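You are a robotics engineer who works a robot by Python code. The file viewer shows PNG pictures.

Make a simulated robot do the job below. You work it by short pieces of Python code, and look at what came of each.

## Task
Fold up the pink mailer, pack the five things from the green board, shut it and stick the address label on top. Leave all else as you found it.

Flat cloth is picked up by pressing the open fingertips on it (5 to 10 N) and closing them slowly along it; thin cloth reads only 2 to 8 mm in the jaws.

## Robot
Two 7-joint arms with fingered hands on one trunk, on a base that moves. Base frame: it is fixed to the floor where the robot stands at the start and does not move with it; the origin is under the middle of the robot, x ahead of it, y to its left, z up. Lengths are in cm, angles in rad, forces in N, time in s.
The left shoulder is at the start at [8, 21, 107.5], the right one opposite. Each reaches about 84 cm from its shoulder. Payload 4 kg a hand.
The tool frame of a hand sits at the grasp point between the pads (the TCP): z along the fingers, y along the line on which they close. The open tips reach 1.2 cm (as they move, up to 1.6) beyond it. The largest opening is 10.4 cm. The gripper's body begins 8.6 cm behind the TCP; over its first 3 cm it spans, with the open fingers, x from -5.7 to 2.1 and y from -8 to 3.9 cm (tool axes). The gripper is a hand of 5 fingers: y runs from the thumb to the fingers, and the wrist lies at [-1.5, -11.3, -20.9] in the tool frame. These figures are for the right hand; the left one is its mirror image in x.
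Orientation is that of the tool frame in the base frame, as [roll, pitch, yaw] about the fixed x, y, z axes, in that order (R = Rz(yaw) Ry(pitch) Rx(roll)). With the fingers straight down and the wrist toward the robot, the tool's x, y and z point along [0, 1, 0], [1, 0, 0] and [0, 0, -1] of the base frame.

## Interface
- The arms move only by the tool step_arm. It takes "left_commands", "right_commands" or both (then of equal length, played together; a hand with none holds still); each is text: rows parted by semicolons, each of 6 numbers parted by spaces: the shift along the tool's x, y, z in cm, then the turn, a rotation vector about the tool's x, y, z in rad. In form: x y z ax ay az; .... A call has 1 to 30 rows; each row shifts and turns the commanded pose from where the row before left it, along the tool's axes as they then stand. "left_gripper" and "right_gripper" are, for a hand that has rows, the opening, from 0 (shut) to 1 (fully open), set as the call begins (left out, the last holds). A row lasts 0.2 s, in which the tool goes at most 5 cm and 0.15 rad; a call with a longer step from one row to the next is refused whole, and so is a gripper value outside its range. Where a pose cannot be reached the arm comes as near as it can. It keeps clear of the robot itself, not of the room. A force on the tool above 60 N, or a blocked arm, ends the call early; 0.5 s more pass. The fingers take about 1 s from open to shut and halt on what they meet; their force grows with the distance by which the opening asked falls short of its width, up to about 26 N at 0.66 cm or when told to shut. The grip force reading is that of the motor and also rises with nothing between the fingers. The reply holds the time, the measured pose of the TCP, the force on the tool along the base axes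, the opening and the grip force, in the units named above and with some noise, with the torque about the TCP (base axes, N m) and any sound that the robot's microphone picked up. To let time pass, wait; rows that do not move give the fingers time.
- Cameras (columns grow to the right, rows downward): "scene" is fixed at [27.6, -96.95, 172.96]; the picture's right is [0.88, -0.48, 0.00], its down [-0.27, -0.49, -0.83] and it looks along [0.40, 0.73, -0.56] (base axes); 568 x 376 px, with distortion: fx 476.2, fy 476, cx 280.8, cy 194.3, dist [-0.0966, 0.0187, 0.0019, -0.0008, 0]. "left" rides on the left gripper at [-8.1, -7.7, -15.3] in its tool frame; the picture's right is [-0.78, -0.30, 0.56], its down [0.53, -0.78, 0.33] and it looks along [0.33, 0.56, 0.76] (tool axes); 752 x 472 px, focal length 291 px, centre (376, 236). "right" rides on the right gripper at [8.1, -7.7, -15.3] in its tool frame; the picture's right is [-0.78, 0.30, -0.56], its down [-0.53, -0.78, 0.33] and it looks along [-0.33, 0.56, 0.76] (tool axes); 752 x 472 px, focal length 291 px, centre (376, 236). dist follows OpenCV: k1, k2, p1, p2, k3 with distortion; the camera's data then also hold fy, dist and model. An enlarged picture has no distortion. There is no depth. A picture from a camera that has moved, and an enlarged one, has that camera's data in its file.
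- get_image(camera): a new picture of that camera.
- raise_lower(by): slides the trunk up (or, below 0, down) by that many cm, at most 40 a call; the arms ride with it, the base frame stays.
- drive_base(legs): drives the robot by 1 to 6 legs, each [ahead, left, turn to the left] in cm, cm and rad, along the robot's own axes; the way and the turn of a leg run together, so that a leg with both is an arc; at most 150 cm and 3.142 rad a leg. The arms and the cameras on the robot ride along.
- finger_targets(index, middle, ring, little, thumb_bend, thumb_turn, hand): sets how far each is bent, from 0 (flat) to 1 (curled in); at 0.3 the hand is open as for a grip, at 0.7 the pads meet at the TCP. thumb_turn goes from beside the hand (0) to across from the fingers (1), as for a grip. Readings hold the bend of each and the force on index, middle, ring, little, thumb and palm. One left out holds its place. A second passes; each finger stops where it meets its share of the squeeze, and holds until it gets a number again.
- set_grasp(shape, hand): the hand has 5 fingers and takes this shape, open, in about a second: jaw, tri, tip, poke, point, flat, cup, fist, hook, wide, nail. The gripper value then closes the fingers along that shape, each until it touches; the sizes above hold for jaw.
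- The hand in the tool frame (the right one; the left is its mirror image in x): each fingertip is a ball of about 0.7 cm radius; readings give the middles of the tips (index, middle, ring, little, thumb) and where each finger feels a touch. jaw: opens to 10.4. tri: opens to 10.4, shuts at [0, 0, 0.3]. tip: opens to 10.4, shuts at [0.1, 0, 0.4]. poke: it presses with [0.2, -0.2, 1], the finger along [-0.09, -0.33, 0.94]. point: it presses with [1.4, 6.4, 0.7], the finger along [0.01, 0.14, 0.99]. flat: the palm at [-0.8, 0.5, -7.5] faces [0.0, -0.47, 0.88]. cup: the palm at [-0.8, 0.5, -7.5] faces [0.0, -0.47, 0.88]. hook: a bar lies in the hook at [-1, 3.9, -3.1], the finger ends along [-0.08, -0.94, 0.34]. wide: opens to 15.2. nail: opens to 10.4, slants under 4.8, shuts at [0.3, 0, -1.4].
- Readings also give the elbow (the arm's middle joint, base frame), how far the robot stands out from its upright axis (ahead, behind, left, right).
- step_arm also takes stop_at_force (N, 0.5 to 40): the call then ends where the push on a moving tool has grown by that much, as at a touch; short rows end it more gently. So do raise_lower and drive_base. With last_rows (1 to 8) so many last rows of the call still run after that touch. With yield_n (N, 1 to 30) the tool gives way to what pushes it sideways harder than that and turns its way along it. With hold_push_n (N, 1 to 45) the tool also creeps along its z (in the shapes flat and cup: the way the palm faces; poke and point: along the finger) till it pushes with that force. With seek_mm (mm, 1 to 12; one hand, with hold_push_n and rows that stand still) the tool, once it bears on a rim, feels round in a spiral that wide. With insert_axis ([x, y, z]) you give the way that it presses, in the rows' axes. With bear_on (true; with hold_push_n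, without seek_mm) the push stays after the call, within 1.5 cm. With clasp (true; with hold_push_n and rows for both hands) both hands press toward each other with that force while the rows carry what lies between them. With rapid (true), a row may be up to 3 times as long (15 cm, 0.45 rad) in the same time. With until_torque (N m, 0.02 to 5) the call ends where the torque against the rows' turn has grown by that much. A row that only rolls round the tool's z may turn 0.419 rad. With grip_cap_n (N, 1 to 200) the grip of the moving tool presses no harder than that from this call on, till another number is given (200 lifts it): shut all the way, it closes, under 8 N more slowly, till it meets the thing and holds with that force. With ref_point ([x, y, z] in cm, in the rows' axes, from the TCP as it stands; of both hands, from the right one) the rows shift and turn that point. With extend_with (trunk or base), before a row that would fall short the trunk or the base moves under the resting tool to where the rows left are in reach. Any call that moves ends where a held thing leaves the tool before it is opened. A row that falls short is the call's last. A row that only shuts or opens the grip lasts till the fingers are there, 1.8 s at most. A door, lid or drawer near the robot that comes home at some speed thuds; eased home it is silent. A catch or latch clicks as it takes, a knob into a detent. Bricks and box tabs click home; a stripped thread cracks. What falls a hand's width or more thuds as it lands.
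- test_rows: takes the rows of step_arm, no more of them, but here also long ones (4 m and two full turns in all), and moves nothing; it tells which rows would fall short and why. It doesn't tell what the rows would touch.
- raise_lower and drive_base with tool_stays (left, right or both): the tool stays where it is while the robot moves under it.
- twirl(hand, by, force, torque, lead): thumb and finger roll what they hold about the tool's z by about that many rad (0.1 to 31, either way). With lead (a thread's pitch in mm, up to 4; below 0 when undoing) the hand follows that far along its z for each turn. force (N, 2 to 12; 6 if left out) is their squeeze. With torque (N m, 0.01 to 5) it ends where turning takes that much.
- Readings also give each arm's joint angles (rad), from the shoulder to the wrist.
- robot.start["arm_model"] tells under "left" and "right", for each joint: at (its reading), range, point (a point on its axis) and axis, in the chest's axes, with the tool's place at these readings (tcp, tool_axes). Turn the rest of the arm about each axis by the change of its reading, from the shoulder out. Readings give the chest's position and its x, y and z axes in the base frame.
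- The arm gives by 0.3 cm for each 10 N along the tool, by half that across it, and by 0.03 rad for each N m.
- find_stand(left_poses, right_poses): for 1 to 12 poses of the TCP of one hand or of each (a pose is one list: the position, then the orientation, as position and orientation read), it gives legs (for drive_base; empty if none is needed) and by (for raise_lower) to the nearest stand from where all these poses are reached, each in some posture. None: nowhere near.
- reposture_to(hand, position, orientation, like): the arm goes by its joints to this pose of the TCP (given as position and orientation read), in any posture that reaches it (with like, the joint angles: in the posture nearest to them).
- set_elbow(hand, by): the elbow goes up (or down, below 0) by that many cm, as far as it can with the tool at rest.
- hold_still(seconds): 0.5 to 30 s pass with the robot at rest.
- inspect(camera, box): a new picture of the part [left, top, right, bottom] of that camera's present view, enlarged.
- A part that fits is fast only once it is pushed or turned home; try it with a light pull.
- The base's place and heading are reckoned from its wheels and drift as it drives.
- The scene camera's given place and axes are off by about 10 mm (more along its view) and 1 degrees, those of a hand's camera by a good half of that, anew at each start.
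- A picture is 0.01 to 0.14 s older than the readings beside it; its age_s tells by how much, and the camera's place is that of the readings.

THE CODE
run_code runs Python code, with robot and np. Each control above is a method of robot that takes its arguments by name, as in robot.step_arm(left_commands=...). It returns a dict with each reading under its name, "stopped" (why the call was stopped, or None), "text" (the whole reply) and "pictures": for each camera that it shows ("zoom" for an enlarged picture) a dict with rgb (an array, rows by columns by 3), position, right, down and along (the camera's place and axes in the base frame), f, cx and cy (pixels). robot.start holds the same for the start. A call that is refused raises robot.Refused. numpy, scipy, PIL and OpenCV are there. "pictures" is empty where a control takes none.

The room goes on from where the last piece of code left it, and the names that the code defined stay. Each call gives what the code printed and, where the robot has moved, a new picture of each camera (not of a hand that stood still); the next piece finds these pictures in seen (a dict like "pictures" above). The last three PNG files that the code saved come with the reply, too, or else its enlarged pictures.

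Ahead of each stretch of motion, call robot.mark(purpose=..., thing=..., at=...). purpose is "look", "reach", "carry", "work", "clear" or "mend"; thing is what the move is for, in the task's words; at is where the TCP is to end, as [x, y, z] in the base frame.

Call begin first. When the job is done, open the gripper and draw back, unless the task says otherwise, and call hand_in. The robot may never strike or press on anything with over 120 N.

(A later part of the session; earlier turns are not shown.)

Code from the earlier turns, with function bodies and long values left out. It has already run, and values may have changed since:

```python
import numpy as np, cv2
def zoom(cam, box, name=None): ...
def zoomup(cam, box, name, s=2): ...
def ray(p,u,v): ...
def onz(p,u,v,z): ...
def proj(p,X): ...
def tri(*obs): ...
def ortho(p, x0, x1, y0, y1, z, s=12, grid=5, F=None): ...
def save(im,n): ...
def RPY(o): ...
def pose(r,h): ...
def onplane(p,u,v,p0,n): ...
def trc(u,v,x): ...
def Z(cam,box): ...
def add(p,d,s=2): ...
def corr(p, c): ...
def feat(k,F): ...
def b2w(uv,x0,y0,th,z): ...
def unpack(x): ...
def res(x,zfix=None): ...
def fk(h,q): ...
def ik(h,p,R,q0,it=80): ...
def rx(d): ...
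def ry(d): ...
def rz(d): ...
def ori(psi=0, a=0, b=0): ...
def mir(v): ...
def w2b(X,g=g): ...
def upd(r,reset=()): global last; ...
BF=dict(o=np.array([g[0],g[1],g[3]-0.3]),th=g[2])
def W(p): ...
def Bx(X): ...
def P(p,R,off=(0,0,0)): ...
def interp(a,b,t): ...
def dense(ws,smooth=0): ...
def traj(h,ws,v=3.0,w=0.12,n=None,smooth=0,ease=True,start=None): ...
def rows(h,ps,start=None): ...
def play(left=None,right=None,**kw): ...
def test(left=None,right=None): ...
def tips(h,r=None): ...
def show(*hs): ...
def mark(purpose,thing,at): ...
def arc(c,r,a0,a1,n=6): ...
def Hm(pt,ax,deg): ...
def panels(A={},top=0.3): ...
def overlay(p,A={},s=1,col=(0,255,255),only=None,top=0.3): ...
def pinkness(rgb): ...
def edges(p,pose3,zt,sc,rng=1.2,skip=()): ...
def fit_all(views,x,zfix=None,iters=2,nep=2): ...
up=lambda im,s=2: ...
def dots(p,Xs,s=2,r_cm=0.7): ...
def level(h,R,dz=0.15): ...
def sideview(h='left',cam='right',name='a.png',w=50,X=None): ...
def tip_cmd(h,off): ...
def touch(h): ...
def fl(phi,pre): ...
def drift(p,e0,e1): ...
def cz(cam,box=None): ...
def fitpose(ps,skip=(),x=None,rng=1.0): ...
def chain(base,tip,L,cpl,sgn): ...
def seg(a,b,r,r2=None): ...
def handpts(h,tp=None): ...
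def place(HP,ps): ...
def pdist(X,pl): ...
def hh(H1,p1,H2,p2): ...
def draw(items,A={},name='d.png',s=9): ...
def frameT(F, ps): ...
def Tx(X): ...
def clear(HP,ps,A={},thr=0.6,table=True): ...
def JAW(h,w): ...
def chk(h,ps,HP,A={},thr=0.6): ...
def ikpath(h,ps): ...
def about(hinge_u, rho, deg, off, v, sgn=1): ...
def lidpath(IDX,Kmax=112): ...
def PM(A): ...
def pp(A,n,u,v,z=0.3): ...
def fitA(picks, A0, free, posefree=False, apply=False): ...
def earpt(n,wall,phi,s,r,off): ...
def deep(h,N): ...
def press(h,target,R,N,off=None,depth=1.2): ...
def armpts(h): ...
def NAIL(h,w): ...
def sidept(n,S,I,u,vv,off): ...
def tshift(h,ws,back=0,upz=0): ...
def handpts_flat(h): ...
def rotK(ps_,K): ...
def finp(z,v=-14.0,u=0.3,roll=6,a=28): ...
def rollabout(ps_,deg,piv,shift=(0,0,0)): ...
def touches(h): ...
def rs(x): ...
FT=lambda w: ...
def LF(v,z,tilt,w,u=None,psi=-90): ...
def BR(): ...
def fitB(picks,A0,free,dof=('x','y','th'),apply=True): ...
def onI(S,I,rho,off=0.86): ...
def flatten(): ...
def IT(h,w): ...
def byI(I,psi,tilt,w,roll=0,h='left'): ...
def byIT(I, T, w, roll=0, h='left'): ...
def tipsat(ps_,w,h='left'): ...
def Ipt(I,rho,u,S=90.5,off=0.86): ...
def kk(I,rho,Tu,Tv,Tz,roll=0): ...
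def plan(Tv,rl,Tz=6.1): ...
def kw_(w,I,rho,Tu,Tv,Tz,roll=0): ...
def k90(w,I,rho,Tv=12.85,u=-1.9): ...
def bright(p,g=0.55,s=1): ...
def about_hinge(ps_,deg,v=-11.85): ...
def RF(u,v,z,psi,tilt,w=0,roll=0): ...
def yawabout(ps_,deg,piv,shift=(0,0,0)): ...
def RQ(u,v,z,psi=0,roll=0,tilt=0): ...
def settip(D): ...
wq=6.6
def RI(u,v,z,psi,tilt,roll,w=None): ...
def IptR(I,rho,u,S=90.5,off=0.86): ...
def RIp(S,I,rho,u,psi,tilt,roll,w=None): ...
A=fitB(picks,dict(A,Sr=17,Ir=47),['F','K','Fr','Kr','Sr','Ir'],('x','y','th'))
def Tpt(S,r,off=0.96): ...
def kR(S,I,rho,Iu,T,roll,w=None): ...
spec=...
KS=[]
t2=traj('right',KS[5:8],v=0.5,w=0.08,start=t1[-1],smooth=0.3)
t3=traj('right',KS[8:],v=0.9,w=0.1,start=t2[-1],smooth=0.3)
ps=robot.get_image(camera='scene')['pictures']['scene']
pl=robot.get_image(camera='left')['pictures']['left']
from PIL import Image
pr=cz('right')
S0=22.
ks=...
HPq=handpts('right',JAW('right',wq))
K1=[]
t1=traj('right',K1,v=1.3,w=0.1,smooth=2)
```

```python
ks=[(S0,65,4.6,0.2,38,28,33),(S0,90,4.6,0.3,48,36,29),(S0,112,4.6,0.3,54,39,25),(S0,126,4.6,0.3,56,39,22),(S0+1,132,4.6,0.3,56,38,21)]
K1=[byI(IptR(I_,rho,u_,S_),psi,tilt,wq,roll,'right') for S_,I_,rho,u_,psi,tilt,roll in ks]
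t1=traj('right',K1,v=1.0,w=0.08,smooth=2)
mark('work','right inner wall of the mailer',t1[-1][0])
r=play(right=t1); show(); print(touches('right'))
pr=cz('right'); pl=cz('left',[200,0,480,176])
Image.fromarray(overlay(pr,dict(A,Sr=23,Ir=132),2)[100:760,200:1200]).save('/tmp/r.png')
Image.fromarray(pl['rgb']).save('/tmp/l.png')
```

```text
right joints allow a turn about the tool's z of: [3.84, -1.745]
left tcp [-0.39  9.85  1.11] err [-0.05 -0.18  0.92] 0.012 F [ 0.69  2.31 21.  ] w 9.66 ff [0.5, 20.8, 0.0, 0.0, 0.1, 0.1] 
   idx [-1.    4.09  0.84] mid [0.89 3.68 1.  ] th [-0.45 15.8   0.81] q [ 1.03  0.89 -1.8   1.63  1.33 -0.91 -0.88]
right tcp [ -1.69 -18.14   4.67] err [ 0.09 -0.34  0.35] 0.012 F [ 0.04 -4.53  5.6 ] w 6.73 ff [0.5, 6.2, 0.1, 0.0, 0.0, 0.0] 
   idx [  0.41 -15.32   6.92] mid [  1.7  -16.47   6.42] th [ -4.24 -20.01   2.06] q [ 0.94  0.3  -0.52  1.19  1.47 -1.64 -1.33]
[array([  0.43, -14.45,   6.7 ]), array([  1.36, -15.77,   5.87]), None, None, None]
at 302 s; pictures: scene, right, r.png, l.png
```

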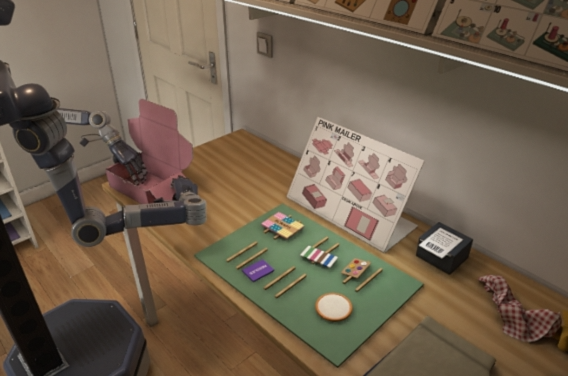

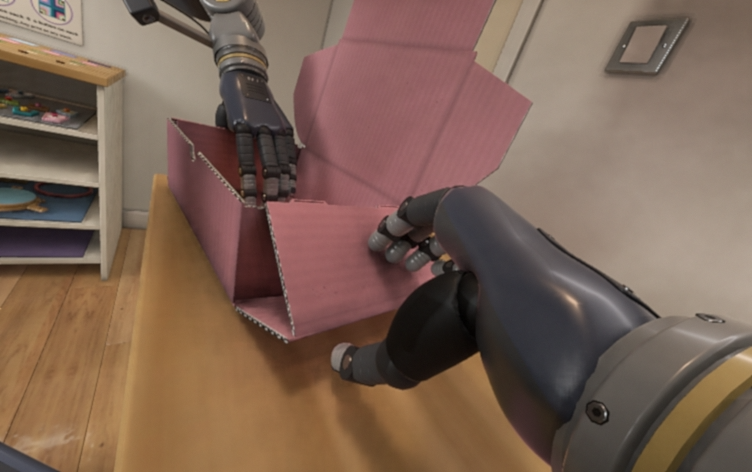

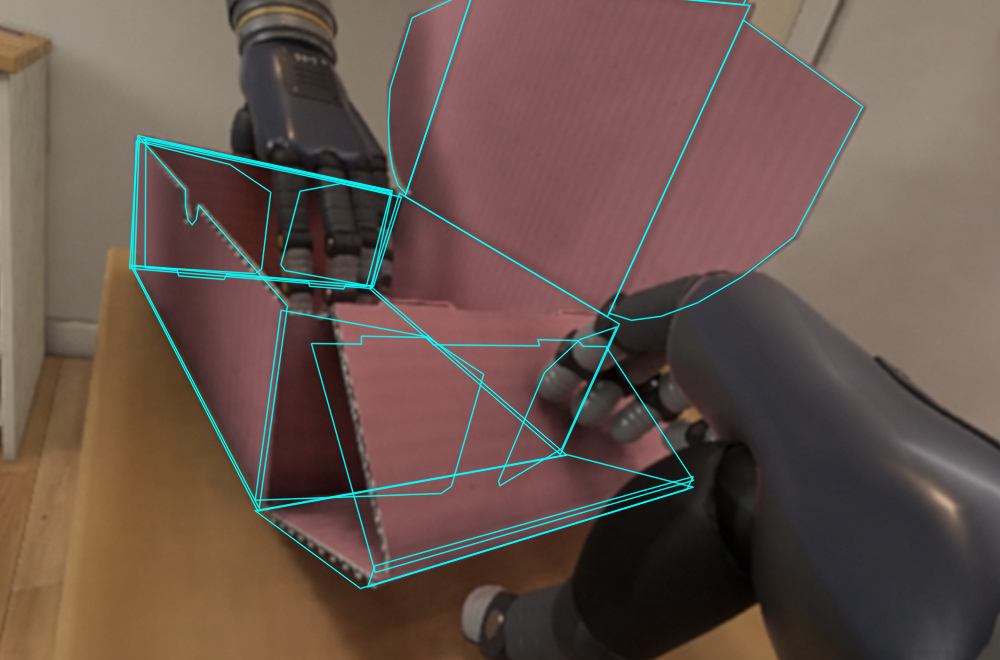

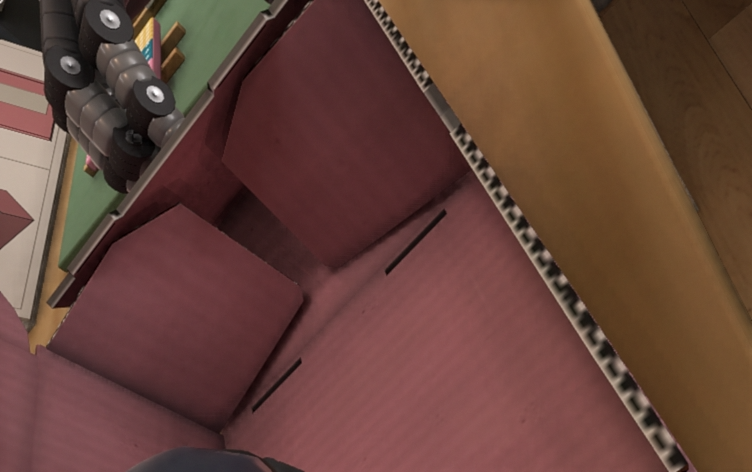

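```python
picks=[(pr,2,'Ir',-7.04,-27.59,332+200,305+100),(pr,2,'Sr',-7.72,-19.5,374+200,586+100),(pr,2,'B',-7.65,-11.85,258+200,510+100),(pr,2,'Ir',-2.75,-27.93,450+200,302+100),
(pl,1,'Fr',-7.95,-18.3,328,268),(pl,1,'Fr',-13.48,-18.66,224,161),(pl,1,'Kr',7.95,-18.3,303,300),(pl,1,'Kr',13.48,-18.66,181,206),(pl,1,'Ir',7.04,-27.59,50,301),(pl,1,'B',7.65,-11.55,222,432)]
A2=fitB(picks,dict(A,Ir=122),['Sr','Ir','Fr','Kr'],apply=False)
A2=fitB(picks,dict(A,Ir=122),['Sr','Ir','Fr','Kr'],dof=(),apply=False)
Image.fromarray(overlay(pl,A2,1)).save('/tmp/l.png')
```

```text
{'Sr': 26.9, 'Ir': 121.2, 'Fr': 75.8, 'Kr': 80.0} {'x': 0.08, 'y': -0.36, 'th': -0.19} res [0.17 0.2  0.36 0.23 0.52 0.14 0.2  0.14 0.27 0.18]
{'Sr': 24.8, 'Ir': 120.8, 'Fr': 74.2, 'Kr': 77.1} {} res [0.19 0.35 0.15 0.21 0.6  0.13 0.23 0.16 0.27 0.34]
at 302 s; pictures: l.png
```

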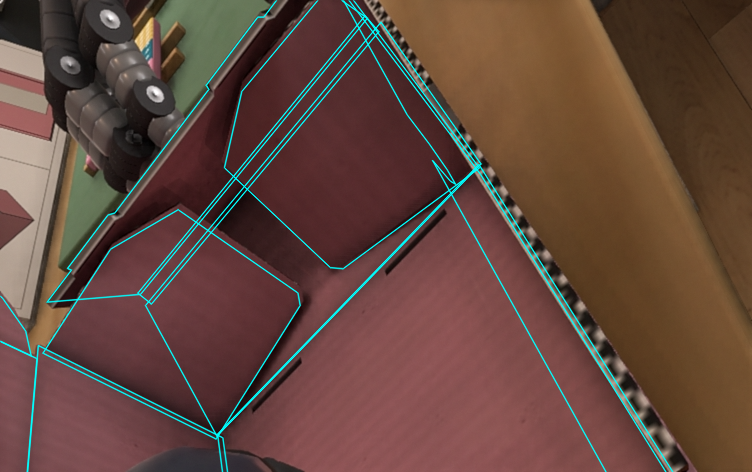

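```python
A.update(Sr=26,Ir=121,Fr=75,Kr=79)
BF['o']=W([0.04,-0.2,0]); 
sp2=[(27,121,4.6,0.3,Tpt(27,7.3),21),(36,116,4.6,0.2,Tpt(36,6.8),20),(48,107,4.6,0.0,Tpt(48,6.0),17),(62,97,4.6,-0.6,Tpt(62,5.1),12),(76,90,4.5,-1.2,Tpt(76,4.45),6),(90,86,4.4,-1.6,Tpt(90,4.1),1)]
K2=[]
for s_ in sp2:
    ps_,x=kR(*s_); K2.append(ps_); print(np.round(x,1), np.round(tipsat(ps_,wq,'right'),1).tolist(), clear(HPq,ps_,dict(A,Sr=s_[0],Ir=s_[1]),0.4))
print(tips('right'))
```

```text
[44.  38.9] [[0.3, -15.3, 7.5], [1.4, -16.4, 6.9], [2.4, -17.7, 6.6], [3.2, -19.6, 7.1], [-5.1, -18.8, 2.6]] {'Sr-thtip': -0.3, 'Rr-th': 0.4, 'Rr-thtip': -0.3, 'Ir-th': 0.4, 'Ir-midtip': 0.0, 'Ir-idxtip': -0.0, 'Ir-thtip': 0.1}
[43.8 38.8] [[0.2, -14.3, 8.3], [1.3, -15.5, 7.7], [2.3, -16.8, 7.5], [3.1, -18.7, 8.0], [-5.2, -17.9, 3.4]] {'Sr-th': 0.3, 'Sr-thtip': -0.3, 'Rr-th': 0.2, 'Rr-thtip': -0.2, 'Ir-th': 0.2, 'Ir-midtip': -0.0, 'Ir-idxtip': -0.0, 'Ir-thtip': 0.1}
[44.4 42. ] [[0.0, -13.0, 9.2], [1.2, -14.2, 8.7], [2.2, -15.5, 8.6], [2.8, -17.4, 9.2], [-5.0, -16.6, 4.0]] {'Sr-th': -0.2, 'Sr-thtip': -0.2, 'Rr-th': -0.2, 'Rr-thtip': -0.1, 'Ir-th': 0.2, 'Ir-midtip': -0.0, 'Ir-idxtip': -0.0, 'Ir-thtip': 0.3}
[49.6 46.6] [[-0.6, -11.2, 10.0], [0.7, -12.3, 9.6], [1.8, -13.5, 9.6], [2.5, -15.4, 10.3], [-4.7, -15.1, 4.2]] {'Sr-th': 0.3, 'Sr-thtip': -0.0, 'Rr-th': 0.3, 'Ir-midtip': 0.0, 'Ir-idxtip': -0.0}
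[56.6 46.8] [[-1.2, -9.2, 10.1], [0.2, -10.1, 9.9], [1.5, -11.2, 10.1], [2.3, -12.9, 10.9], [-4.3, -13.9, 4.2]] {'Fr-thtip': 0.4, 'Sr-thtip': -0.0, 'Ir-midtip': 0.0, 'Ir-idxtip': -0.0}
[63.6 40.9] [[-1.6, -7.0, 9.5], [-0.1, -7.8, 9.4], [1.3, -8.7, 9.8], [2.4, -10.1, 10.9], [-3.9, -12.8, 4.2]] {'Fr-thtip': -0.8, 'Sr-thtip': -0.0, 'Ir-midtip': -0.0, 'Ir-idxtip': -0.0, 'Ir-ringtip': 0.4}
[[  0.37 -15.12   6.92]
 [  1.66 -16.27   6.42]
 [  2.89 -17.28   6.12]
 [  4.   -18.77   6.49]
 [ -4.28 -19.81   2.06]]
at 302 s; pictures: none, as the robot has not moved
```

```python
t2=traj('right',K2[:3],v=0.6,w=0.06,smooth=1)
mark('work','right side wall of the mailer',K2[-1][0])
r=play(right=t2,stop_at_force=18); show(); print(touches('right'))
pr=cz('right'); pl=cz('left',[200,0,480,176])
Image.fromarray(overlay(pr,dict(A,Sr=48,Ir=107,Fr=85,Kr=85),2)[100:760,200:1200]).save('/tmp/r.png')
Image.fromarray(pl['rgb']).save('/tmp/l.png')
```

```text
right joints allow a turn about the tool's z of: [3.491, -2.269]
left tcp [-0.15 10.05  1.29] err [ 0.23 -0.18  1.1 ] 0.025 F [ 0.67  7.15 24.5 ] w 9.39 ff [0.1, 22.3, 0.0, 0.0, 8.5, 0.0] 
   idx [-0.7   4.23  1.17] mid [1.06 4.43 1.14] th [-0.27 15.96  1.04] q [ 1.04  0.88 -1.8   1.63  1.35 -0.91 -0.91]
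right tcp [ -2.27 -15.93   6.75] err [ 0.14 -0.73 -0.02] 0.010 F [ -1.94 -13.1   -7.4 ] w 7.02 ff [0.8, 0.0, 0.0, 0.0, 14.5, 0.0] 
   idx [  0.   -13.69   9.26] mid [  1.3  -14.88   8.76] th [ -5.14 -18.01   3.34] q [ 1.02  0.04 -0.46  1.49  1.4  -1.53 -1.31]
[array([  0.24, -12.8 ,   8.92]), None, None, None, array([ -5.34, -17.74,   3.97])]
at 305 s; pictures: scene, right, left, r.png, l.png
```

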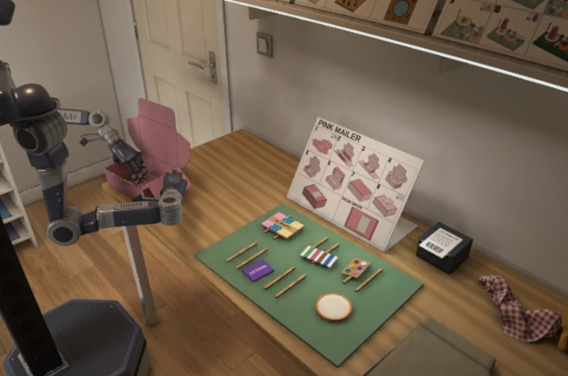

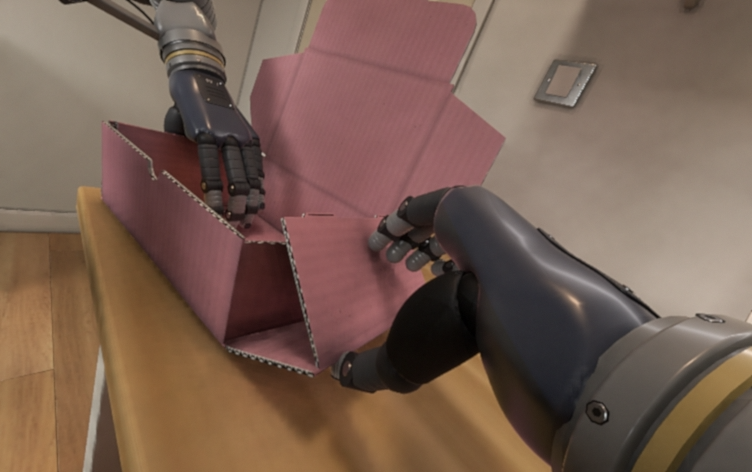

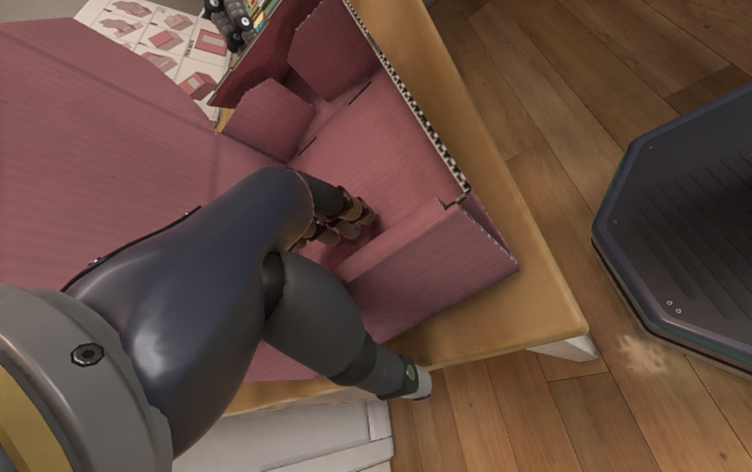

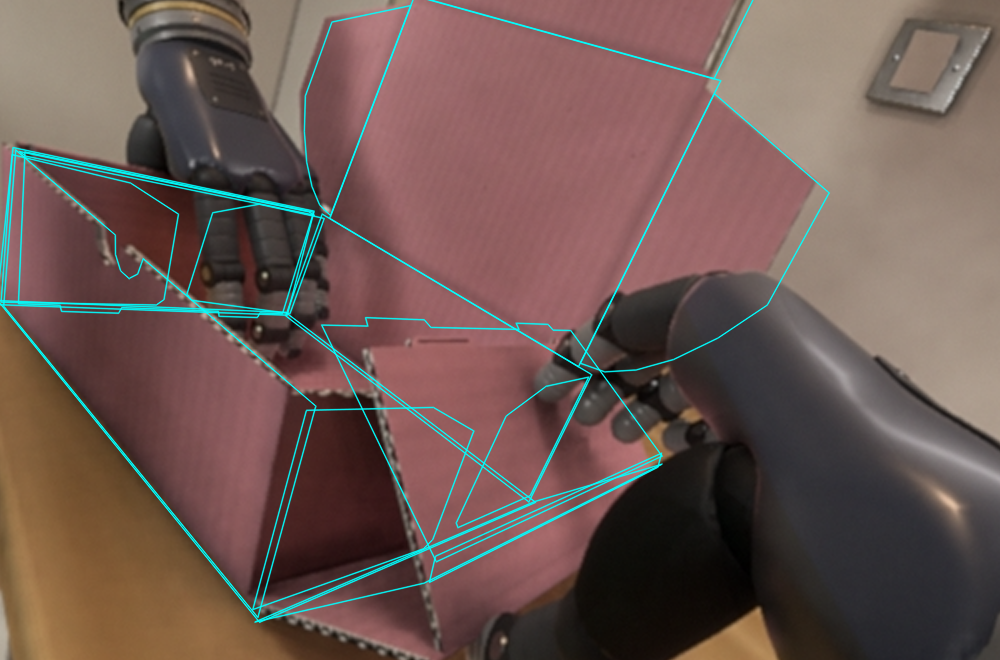

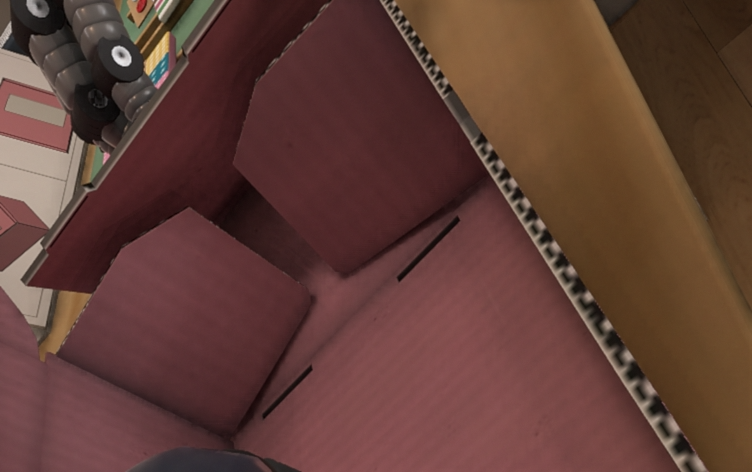

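```python
zr=cz('right',[200,180,440,400]); zl=cz('left',[250,40,390,180])
Image.fromarray(bright(zr,1.6,1) if True else zr['rgb']).save('/tmp/a.png') if isinstance(bright(zr,1.6,1),np.ndarray) else bright(zr,1.6,1).save('/tmp/a.png')
b=bright(zl,1.8,1); (Image.fromarray(b) if isinstance(b,np.ndarray) else b).save('/tmp/b.png')
print(zr['rgb'].shape,zl['rgb'].shape)
```

```text
(472, 752, 3) (472, 752, 3)
at 307 s; pictures: a.png, b.png
```

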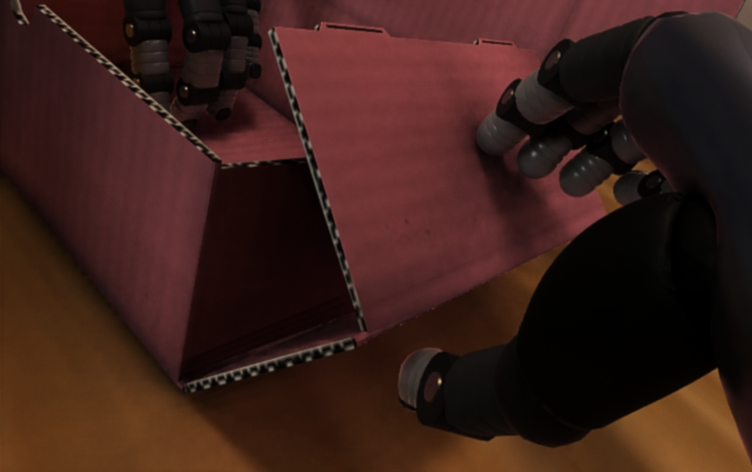

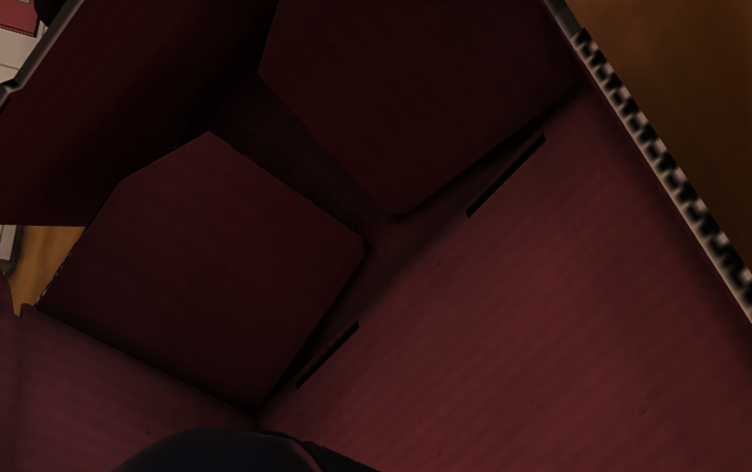

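```python
r=robot.get_image(camera='right'); print([k for k in r.keys()])
try:
    upd(r); show()
except Exception as e: print(e)
pr=cz('right'); pl=cz('left',[200,0,480,176])
Image.fromarray(overlay(pr,dict(A,Sr=48,Ir=107,Fr=85,Kr=85),2)[100:760,200:1200]).save('/tmp/r.png')
Image.fromarray(pl['rgb']).save('/tmp/l.png')
b=bright(zl,0.6,1); (Image.fromarray(b) if isinstance(b,np.ndarray) else b).save('/tmp/b.png')
```

```text
['stopped', 'text', 'taken', 'pictures']
left tcp [-0.15 10.05  1.29] err [ 0.23 -0.18  1.1 ] 0.025 F [ 0.67  7.15 24.5 ] w 9.39 ff [0.1, 22.3, 0.0, 0.0, 8.5, 0.0] 
   idx [-0.7   4.23  1.17] mid [1.06 4.43 1.14] th [-0.27 15.96  1.04] q [ 1.04  0.88 -1.8   1.63  1.35 -0.91 -0.91]
right tcp [ -2.27 -15.93   6.75] err [ 0.14 -0.73 -0.02] 0.010 F [ -1.94 -13.1   -7.4 ] w 7.02 ff [0.8, 0.0, 0.0, 0.0, 14.5, 0.0] 
   idx [  0.   -13.69   9.26] mid [  1.3  -14.88   8.76] th [ -5.14 -18.01   3.34] q [ 1.02  0.04 -0.46  1.49  1.4  -1.53 -1.31]
at 310 s; pictures: r.png, l.png, b.png
```

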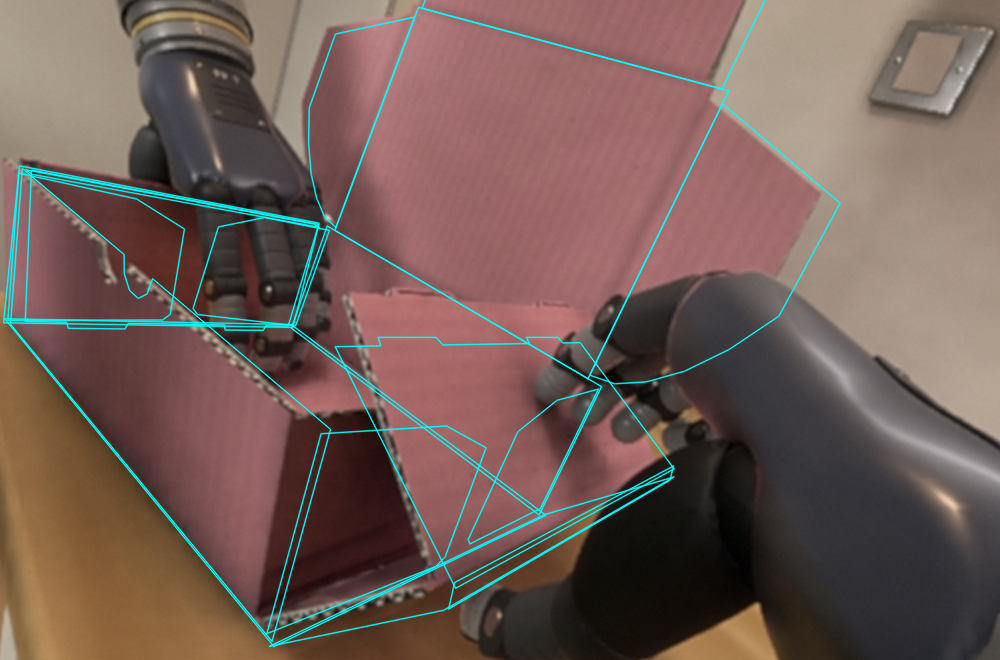

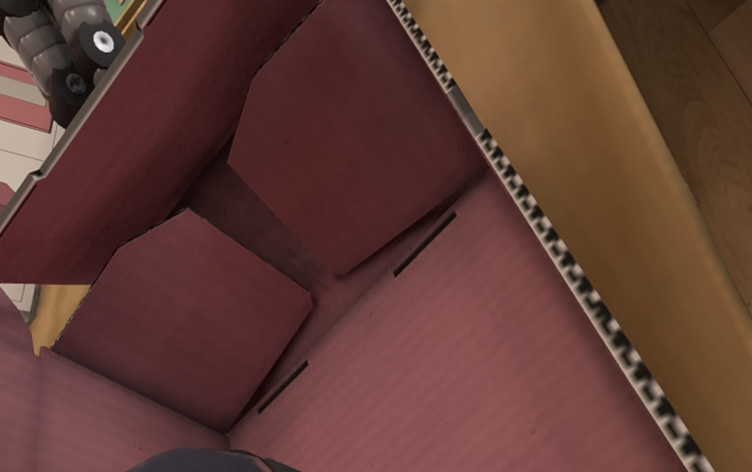

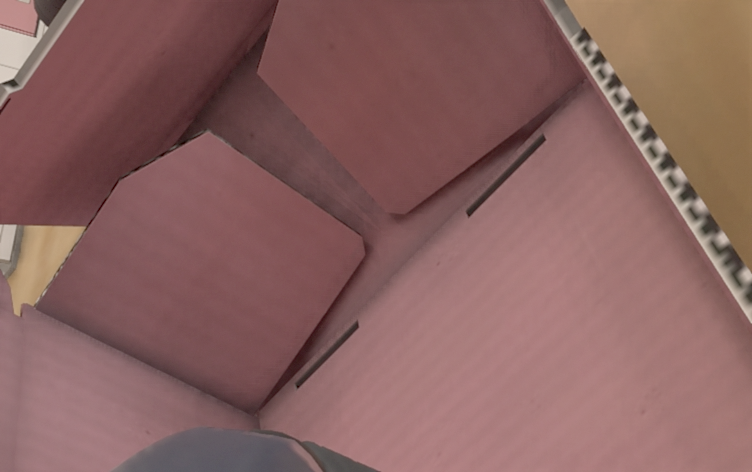

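```python
r=robot.hold_still(seconds=0.5); upd(r); show(); print(touches('right'))
pr=cz('right'); pl=cz('left',[200,0,480,176]); zr=cz('right',[150,100,450,400])
def sv(x,n): (Image.fromarray(x) if isinstance(x,np.ndarray) else x).save('/tmp/'+n+'.png')
sv(bright(zr,0.7,1.6),'a'); sv(bright(pl,0.7,1.6),'b')
zs=cz('scene',[90,130,210,220]); sv(bright(zs,0.7,1.5),'c')
```

```text
left tcp [-0.21 10.23  1.12] err [ 0.17 -0.    0.93] 0.009 F [ 0.77  5.5  20.7 ] w 9.69 ff [2.4, 16.7, 0.0, 0.0, 3.2, 0.1] 
   idx [-0.75  4.41  0.91] mid [0.93 3.68 1.08] th [-0.3  16.24  0.91] q [ 1.03  0.88 -1.8   1.63  1.33 -0.91 -0.89]
right tcp [ -2.17 -15.18   6.94] err [0.24 0.02 0.17] 0.003 F [0.17 0.15 0.1 ] w 6.7 ff [1.1, 0.1, 0.0, 0.0, 0.0, 0.0] 
   idx [  0.25 -13.06   9.36] mid [  1.41 -14.16   8.95] th [ -4.82 -16.59   4.07] q [ 1.01  0.03 -0.46  1.5   1.4  -1.52 -1.3 ]
[array([  0.41, -12.2 ,   9.24]), None, None, None, None]
at 313 s; pictures: scene, right, left, a.png, b.png, c.png
```

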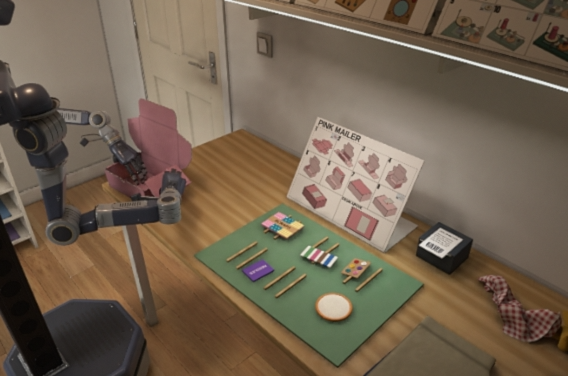

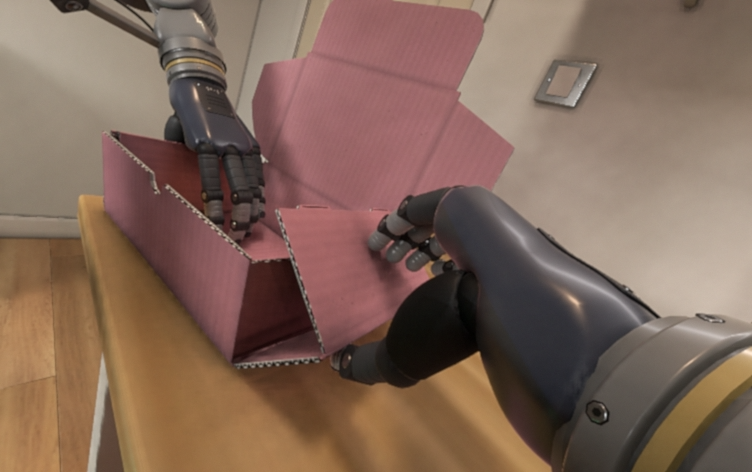

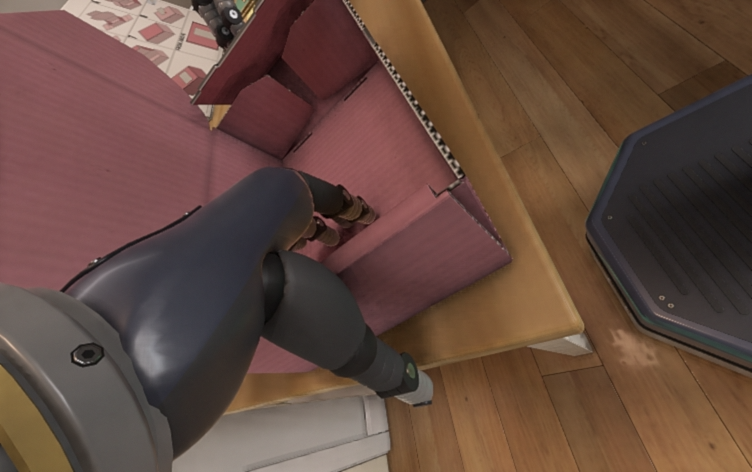

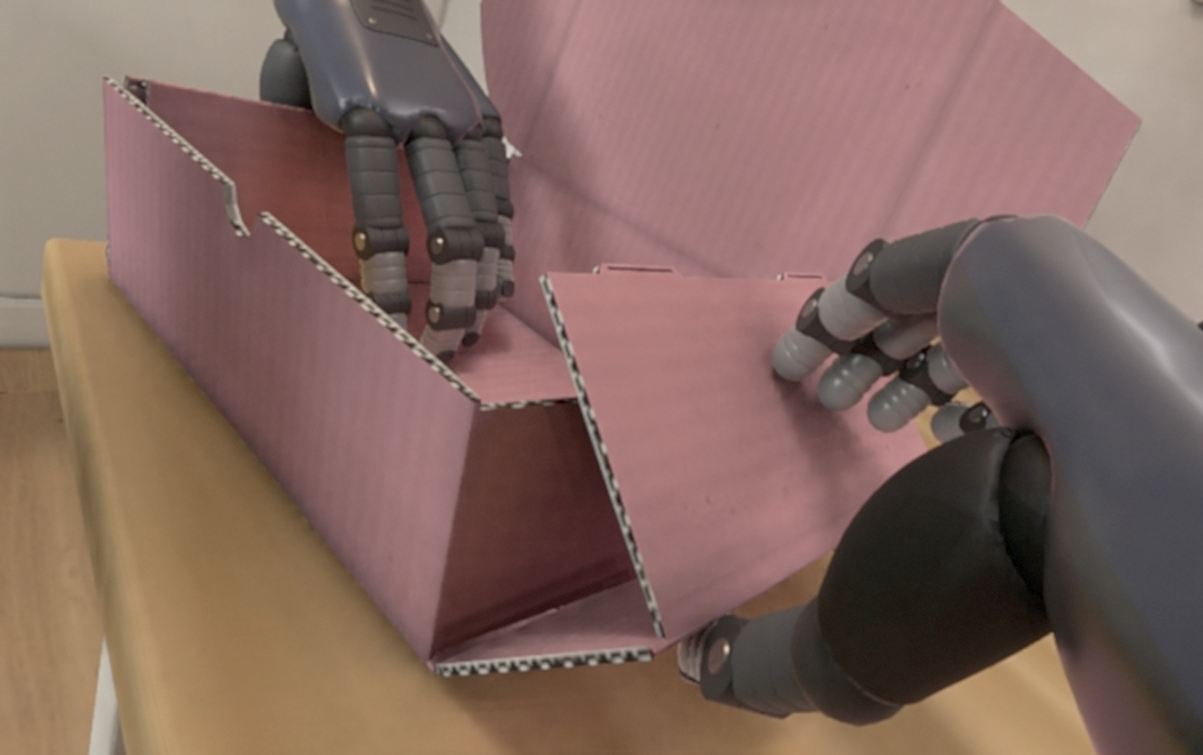

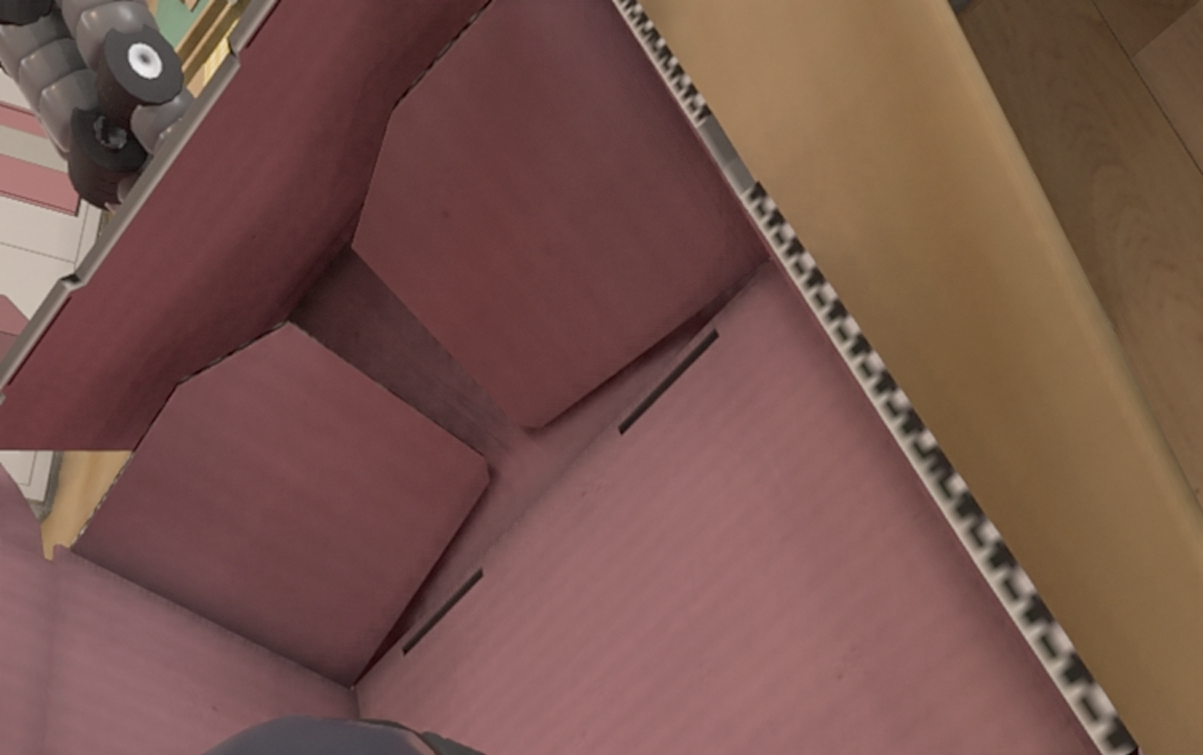

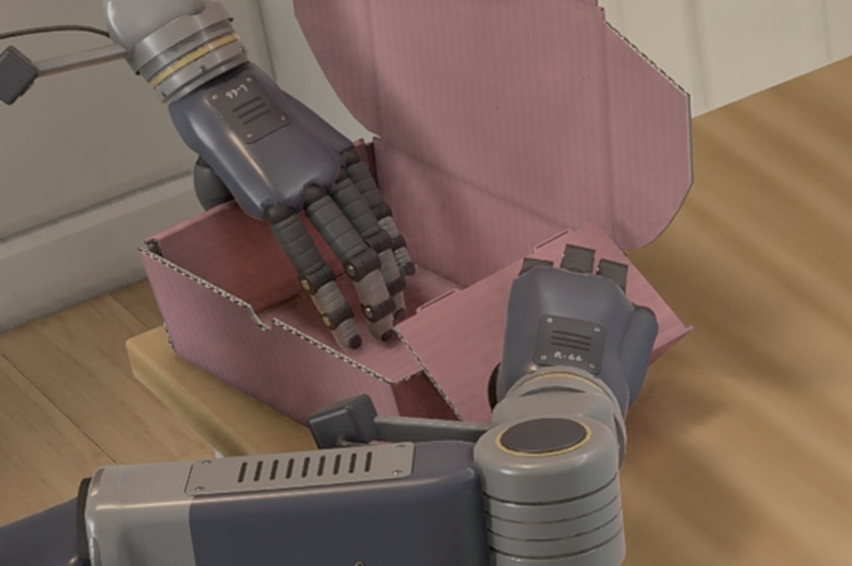

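```python
picks=[(zr,1.6,'Ir',-7.04,-27.59,545,276),(zr,1.6,'Sr',-7.72,-19.5,652,654),(zr,1.6,'B',-7.65,-11.85,434,664),(zr,1.6,'Ir',-2.75,-27.93,675,267),(zr,1.6,'F',-15.28,-11.55,478,402),(zr,1.6,'F',-15.28,11.55,105,78),(zr,1.6,'Dr',27.11,-17.44,1140,120),
(pl,1.6,'Fr',-8.1,-18.5,535,429),(pl,1.6,'Fr',-13.48,-18.66,353,246),(pl,1.6,'Fr',-14.74,-16.18,397,103),(pl,1.6,'Kr',8.1,-18.5,490,468),(pl,1.6,'Kr',13.48,-18.66,287,322),(pl,1.6,'Kr',14.74,-16.18,177,384),(pl,1.6,'B',7.65,-11.7,353,686),(pl,1.6,'B',-2.75,-11.14,622,431),(pl,1.6,'B',-5.3,-11.14,716,333),(pl,1.6,'B',5.3,-11.14,405,652),
(zs,1.5,'F',-15.28,11.55,139,250),(zs,1.5,'F',-15.28,-11.55,394,383),(zs,1.5,'Sr',7.72,-19.5,693,328),(zs,1.5,'Ir',7.04,-27.59,590,224),(zs,1.5,'Ir',-7.04,-27.59,395,327),(zs,1.5,'Dr',27.11,-17.44,690,97),(zs,1.5,'B',-7.65,11.85,177,355)]
A2=fitB(picks,dict(A,Sr=43,Ir=110),['Sr','Ir','Fr','Kr','F','K','L','Dr'],apply=True)
sv(overlay(pl,A2,1.5),'a'); sv(overlay(zr,A2,1.5),'b'); sv(overlay(zs,A2,1.5),'c'); show()
```

```text
{'Sr': 45.6, 'Ir': 99.4, 'Fr': 81.2, 'Kr': 81.3, 'F': 85.7, 'K': 85.7, 'L': 3.5, 'Dr': -12.9} {'x': 0.06, 'y': 0.35, 'th': -0.27} res [0.05 0.14 0.4  0.08 0.1  0.03 0.11 0.22 0.07 0.33 0.19 0.05 0.04 0.1  0.17 0.44 0.24 0.09 0.22 0.34 0.28 0.11 0.1  0.29]
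left tcp [-0.32  9.87  1.12] err [ 0.17 -0.    0.93] 0.009 F [ 0.75  5.5  20.7 ] w 9.69 ff [2.4, 16.7, 0.0, 0.0, 3.2, 0.1] 
   idx [-0.83  4.05  0.91] mid [0.85 3.33 1.08] th [-0.44 15.88  0.91] q [ 1.03  0.88 -1.8   1.63  1.33 -0.91 -0.89]
right tcp [ -2.16 -15.55   6.94] err [0.24 0.02 0.17] 0.003 F [0.17 0.15 0.1 ] w 6.7 ff [1.1, 0.1, 0.0, 0.0, 0.0, 0.0] 
   idx [  0.25 -13.41   9.36] mid [  1.42 -14.51   8.95] th [ -4.81 -16.97   4.07] q [ 1.01  0.03 -0.46  1.5   1.4  -1.52 -1.3 ]
at 313 s; pictures: a.png, b.png, c.png
```

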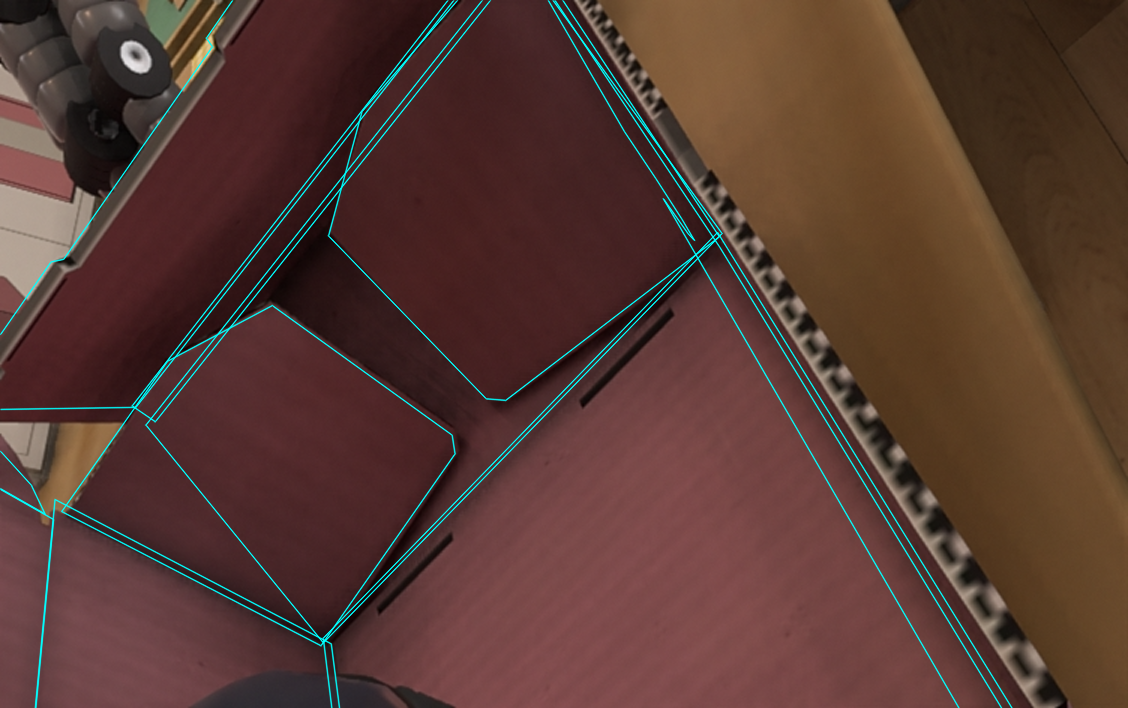

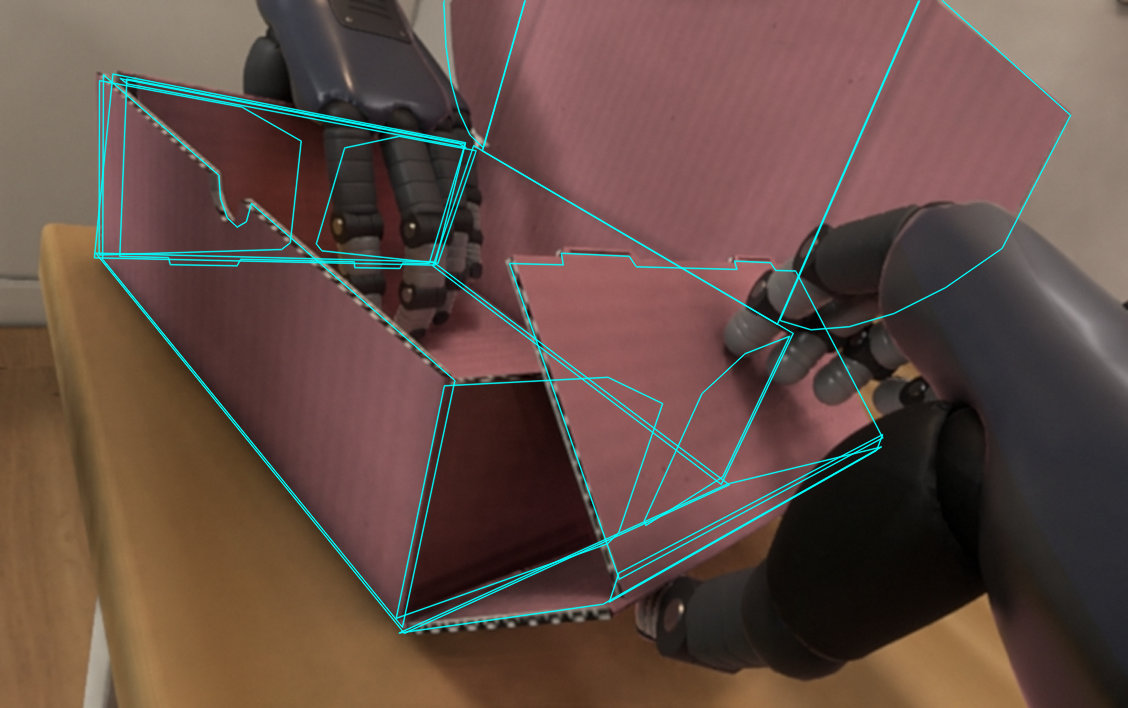

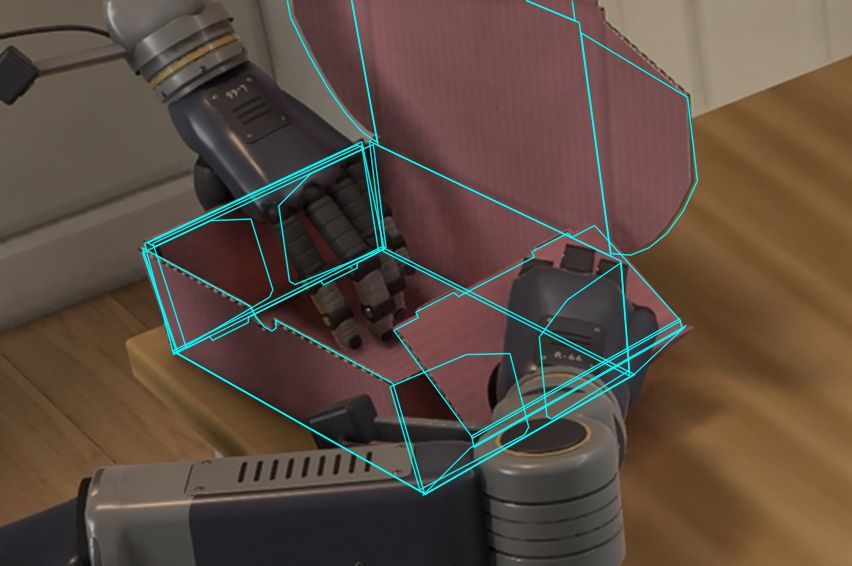

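```python
A.update(A2); A['Dr']=-3; A['L']=0
sp3=[(52,100,4.6,0.0,Tpt(52,5.9),15),(64,96,4.6,-0.5,Tpt(64,5.0),11),(77,92,4.5,-1.1,Tpt(77,4.3),6),(90,90,4.4,-1.6,Tpt(90,3.8),1)]
K3=[]
for s_ in sp3:
    ps_,x=kR(*s_); K3.append(ps_); print(np.round(x,1), np.round(tipsat(ps_,wq,'right'),1).tolist(), clear(HPq,ps_,dict(A,Sr=s_[0],Ir=s_[1],Fr=88,Kr=88),0.4))
def pinchR(I,rho,u=-1.7,Tz=3.6,psi=90):
    Ip=IptR(I,rho,u,90.5); T=np.array([-12.8,Tz]); dd=np.hypot(Ip[1]-T[0],Ip[2]-T[1])
    from scipy.optimize import brentq
    f=lambda w:np.hypot(*(IT('right',w)[0]-IT('right',w)[1])[1:])*np.sin(np.radians(psi))**0.6-dd
    w=brentq(f,0,10.4); a,b=IT('right',w); t0=np.degrees(np.arctan2(b[2]-a[2],a[1]-b[1]))
    tilt=np.degrees(np.arctan2(Ip[2]-T[1],(Ip[1]-T[0])/np.sin(np.radians(psi))))-t0
    return byI(Ip,psi,tilt,w,0,'right'),w,tilt
K4=[]
for I_,rho,psi in ((112,4.2,82),(135,4.2,88),(155,4.2,90),(168,4.2,90)):
    ps_,w,tl=pinchR(I_,rho,psi=psi); K4.append((ps_,w))
    print(I_,round(w,1),round(tl,1),Bx(ps_[0]), np.round(tipsat(ps_,w,'right'),1).tolist(), clear(handpts('right',JAW('right',w)),ps_,dict(A,Sr=90.5,Ir=I_,Fr=90,Kr=90),0.4))
t3=traj('right',K3,v=0.9,w=0.09,smooth=1)
test(right=t3+traj('right',[k[0] for k in K4],start=t3[-1]))
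```

```text
[44.7 44.6] [[0.0, -12.8, 9.8], [1.2, -13.9, 9.3], [2.2, -15.3, 9.2], [2.8, -17.2, 9.9], [-4.8, -16.2, 4.2]] {'Sr-th': -0.1, 'Sr-thtip': -0.1, 'Rr-th': -0.1, 'Rr-thtip': 0.0, 'Ir-th': 0.4, 'Ir-midtip': 0.1, 'Ir-idxtip': -0.0}
[50.4 46.8] [[-0.5, -10.9, 10.1], [0.8, -12.0, 9.7], [1.9, -13.2, 9.7], [2.7, -15.0, 10.5], [-4.5, -14.9, 4.2]] {'Sr-th': 0.3, 'Sr-thtip': -0.0, 'Ir-midtip': 0.0, 'Ir-idxtip': -0.0}
[57.7 45.9] [[-1.1, -8.9, 9.9], [0.3, -9.8, 9.7], [1.6, -10.9, 9.9], [2.5, -12.6, 10.8], [-4.2, -13.8, 4.1]] {'Sr-thtip': -0.0, 'Ir-midtip': -0.1, 'Ir-idxtip': -0.0, 'Ir-ringtip': 0.3}
[65.5 40.7] [[-1.6, -7.0, 9.2], [-0.0, -7.6, 9.1], [1.4, -8.5, 9.4], [2.5, -9.9, 10.5], [-3.7, -12.8, 3.9]] {'Fr-thtip': 0.1, 'Sr-thtip': -0.0, 'Ir-midtip': -0.1, 'Ir-idxtip': -0.0, 'Ir-ringtip': 0.3}
112 5.5 33.6 [ -1.54 -10.14   5.78] [[-1.7, -7.0, 7.4], [-0.0, -7.2, 7.3], [1.6, -7.6, 7.7], [3.0, -8.5, 9.0], [-1.9, -12.9, 3.6]] {'Fr-thtip': 0.3, 'Sr-thtip': 0.1, 'Ir-midtip': -0.1, 'Ir-idxtip': -0.0, 'Ir-ringtip': 0.1}
135 4.1 22.6 [ -1.2  -10.31   4.95] [[-1.7, -7.6, 5.7], [-0.0, -7.6, 5.6], [1.6, -7.7, 6.1], [3.2, -8.2, 7.4], [-1.3, -12.8, 3.6]] {'Fr-thtip': 0.3, 'Sr-thtip': 0.0, 'Ir-midtip': -0.1, 'Ir-idxtip': -0.0, 'Ir-ringtip': 0.1}
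155 2.8 13.1 [ -1.1  -10.74   4.37] [[-1.7, -8.6, 4.5], [-0.0, -8.6, 4.4], [1.6, -8.6, 4.9], [3.2, -8.8, 6.3], [-1.1, -12.8, 3.6]] {'Fr-thtip': 0.3, 'Sr-thtip': 0.0, 'Ir-midtip': -0.0, 'Ir-idxtip': -0.0, 'Ir-ringtip': 0.2}
168 1.9 7.1 [ -1.1  -11.12   4.09] [[-1.7, -9.4, 3.9], [-0.0, -9.4, 3.9], [1.6, -9.4, 4.3], [3.2, -9.4, 5.7], [-1.1, -12.8, 3.6]] {'Fr-thtip': 0.3, 'Sr-thtip': 0.0, 'Ir-littip': 0.3, 'Ir-midtip': -0.0, 'Ir-idxtip': -0.0, 'Ir-ringtip': 0.1}
right_commands every row is in reach
right fingertips at the last pose, as now bent (base frame): [[56.7, 47.0, 82.2], [58.3, 47.6, 82.2], [59.7, 48.3, 82.6], [61.2, 48.7, 83.8], [60.2, 39.7, 81.3]]
at 313 s; pictures: scene
```

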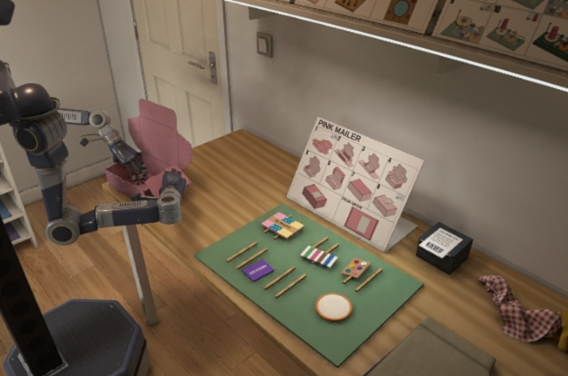

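```python
mark('work','right side wall of the mailer',K3[-1][0])
r=play(right=t3,stop_at_force=14); show(); print(touches('right'))
A.update(Sr=90,Ir=90,Fr=89,Kr=89)
pr=cz('right'); pl=cz('left',[200,0,480,176])
sv(overlay(pr,A,2)[100:860,100:1200],'r'); sv(bright(pl,0.7,1),'l')
```

```text
right joints allow a turn about the tool's z of: [2.793, -2.094]
left tcp [-0.4   9.54  1.18] err [ 0.09 -0.33  0.99] 0.030 F [ 0.51  1.3  22.6 ] w 9.42 ff [0.0, 22.5, 0.0, 0.0, 6.3, 0.1] 
   idx [-0.96  3.8   1.04] mid [0.83 3.86 1.13] th [-0.49 15.05  0.75] q [ 1.04  0.88 -1.8   1.62  1.35 -0.9  -0.91]
right tcp [ -2.4  -10.4    6.86] err [ 0.06 -0.21  0.05] 0.006 F [-0.08 -1.58  1.8 ] w 6.8 ff [0.1, 0.6, 0.0, 0.0, 2.2, 0.0] 
   idx [-1.51 -7.21  9.14] mid [ 0.02 -7.83  9.19] th [ -3.65 -13.09   3.95] q [ 0.88  0.14 -0.56  1.45  1.43 -1.61 -1.56]
[None, array([-0.16, -7.18,  8.51]), None, None, array([ -3.73, -12.42,   4.07])]
at 316 s; pictures: scene, right, left, r.png, l.png
```

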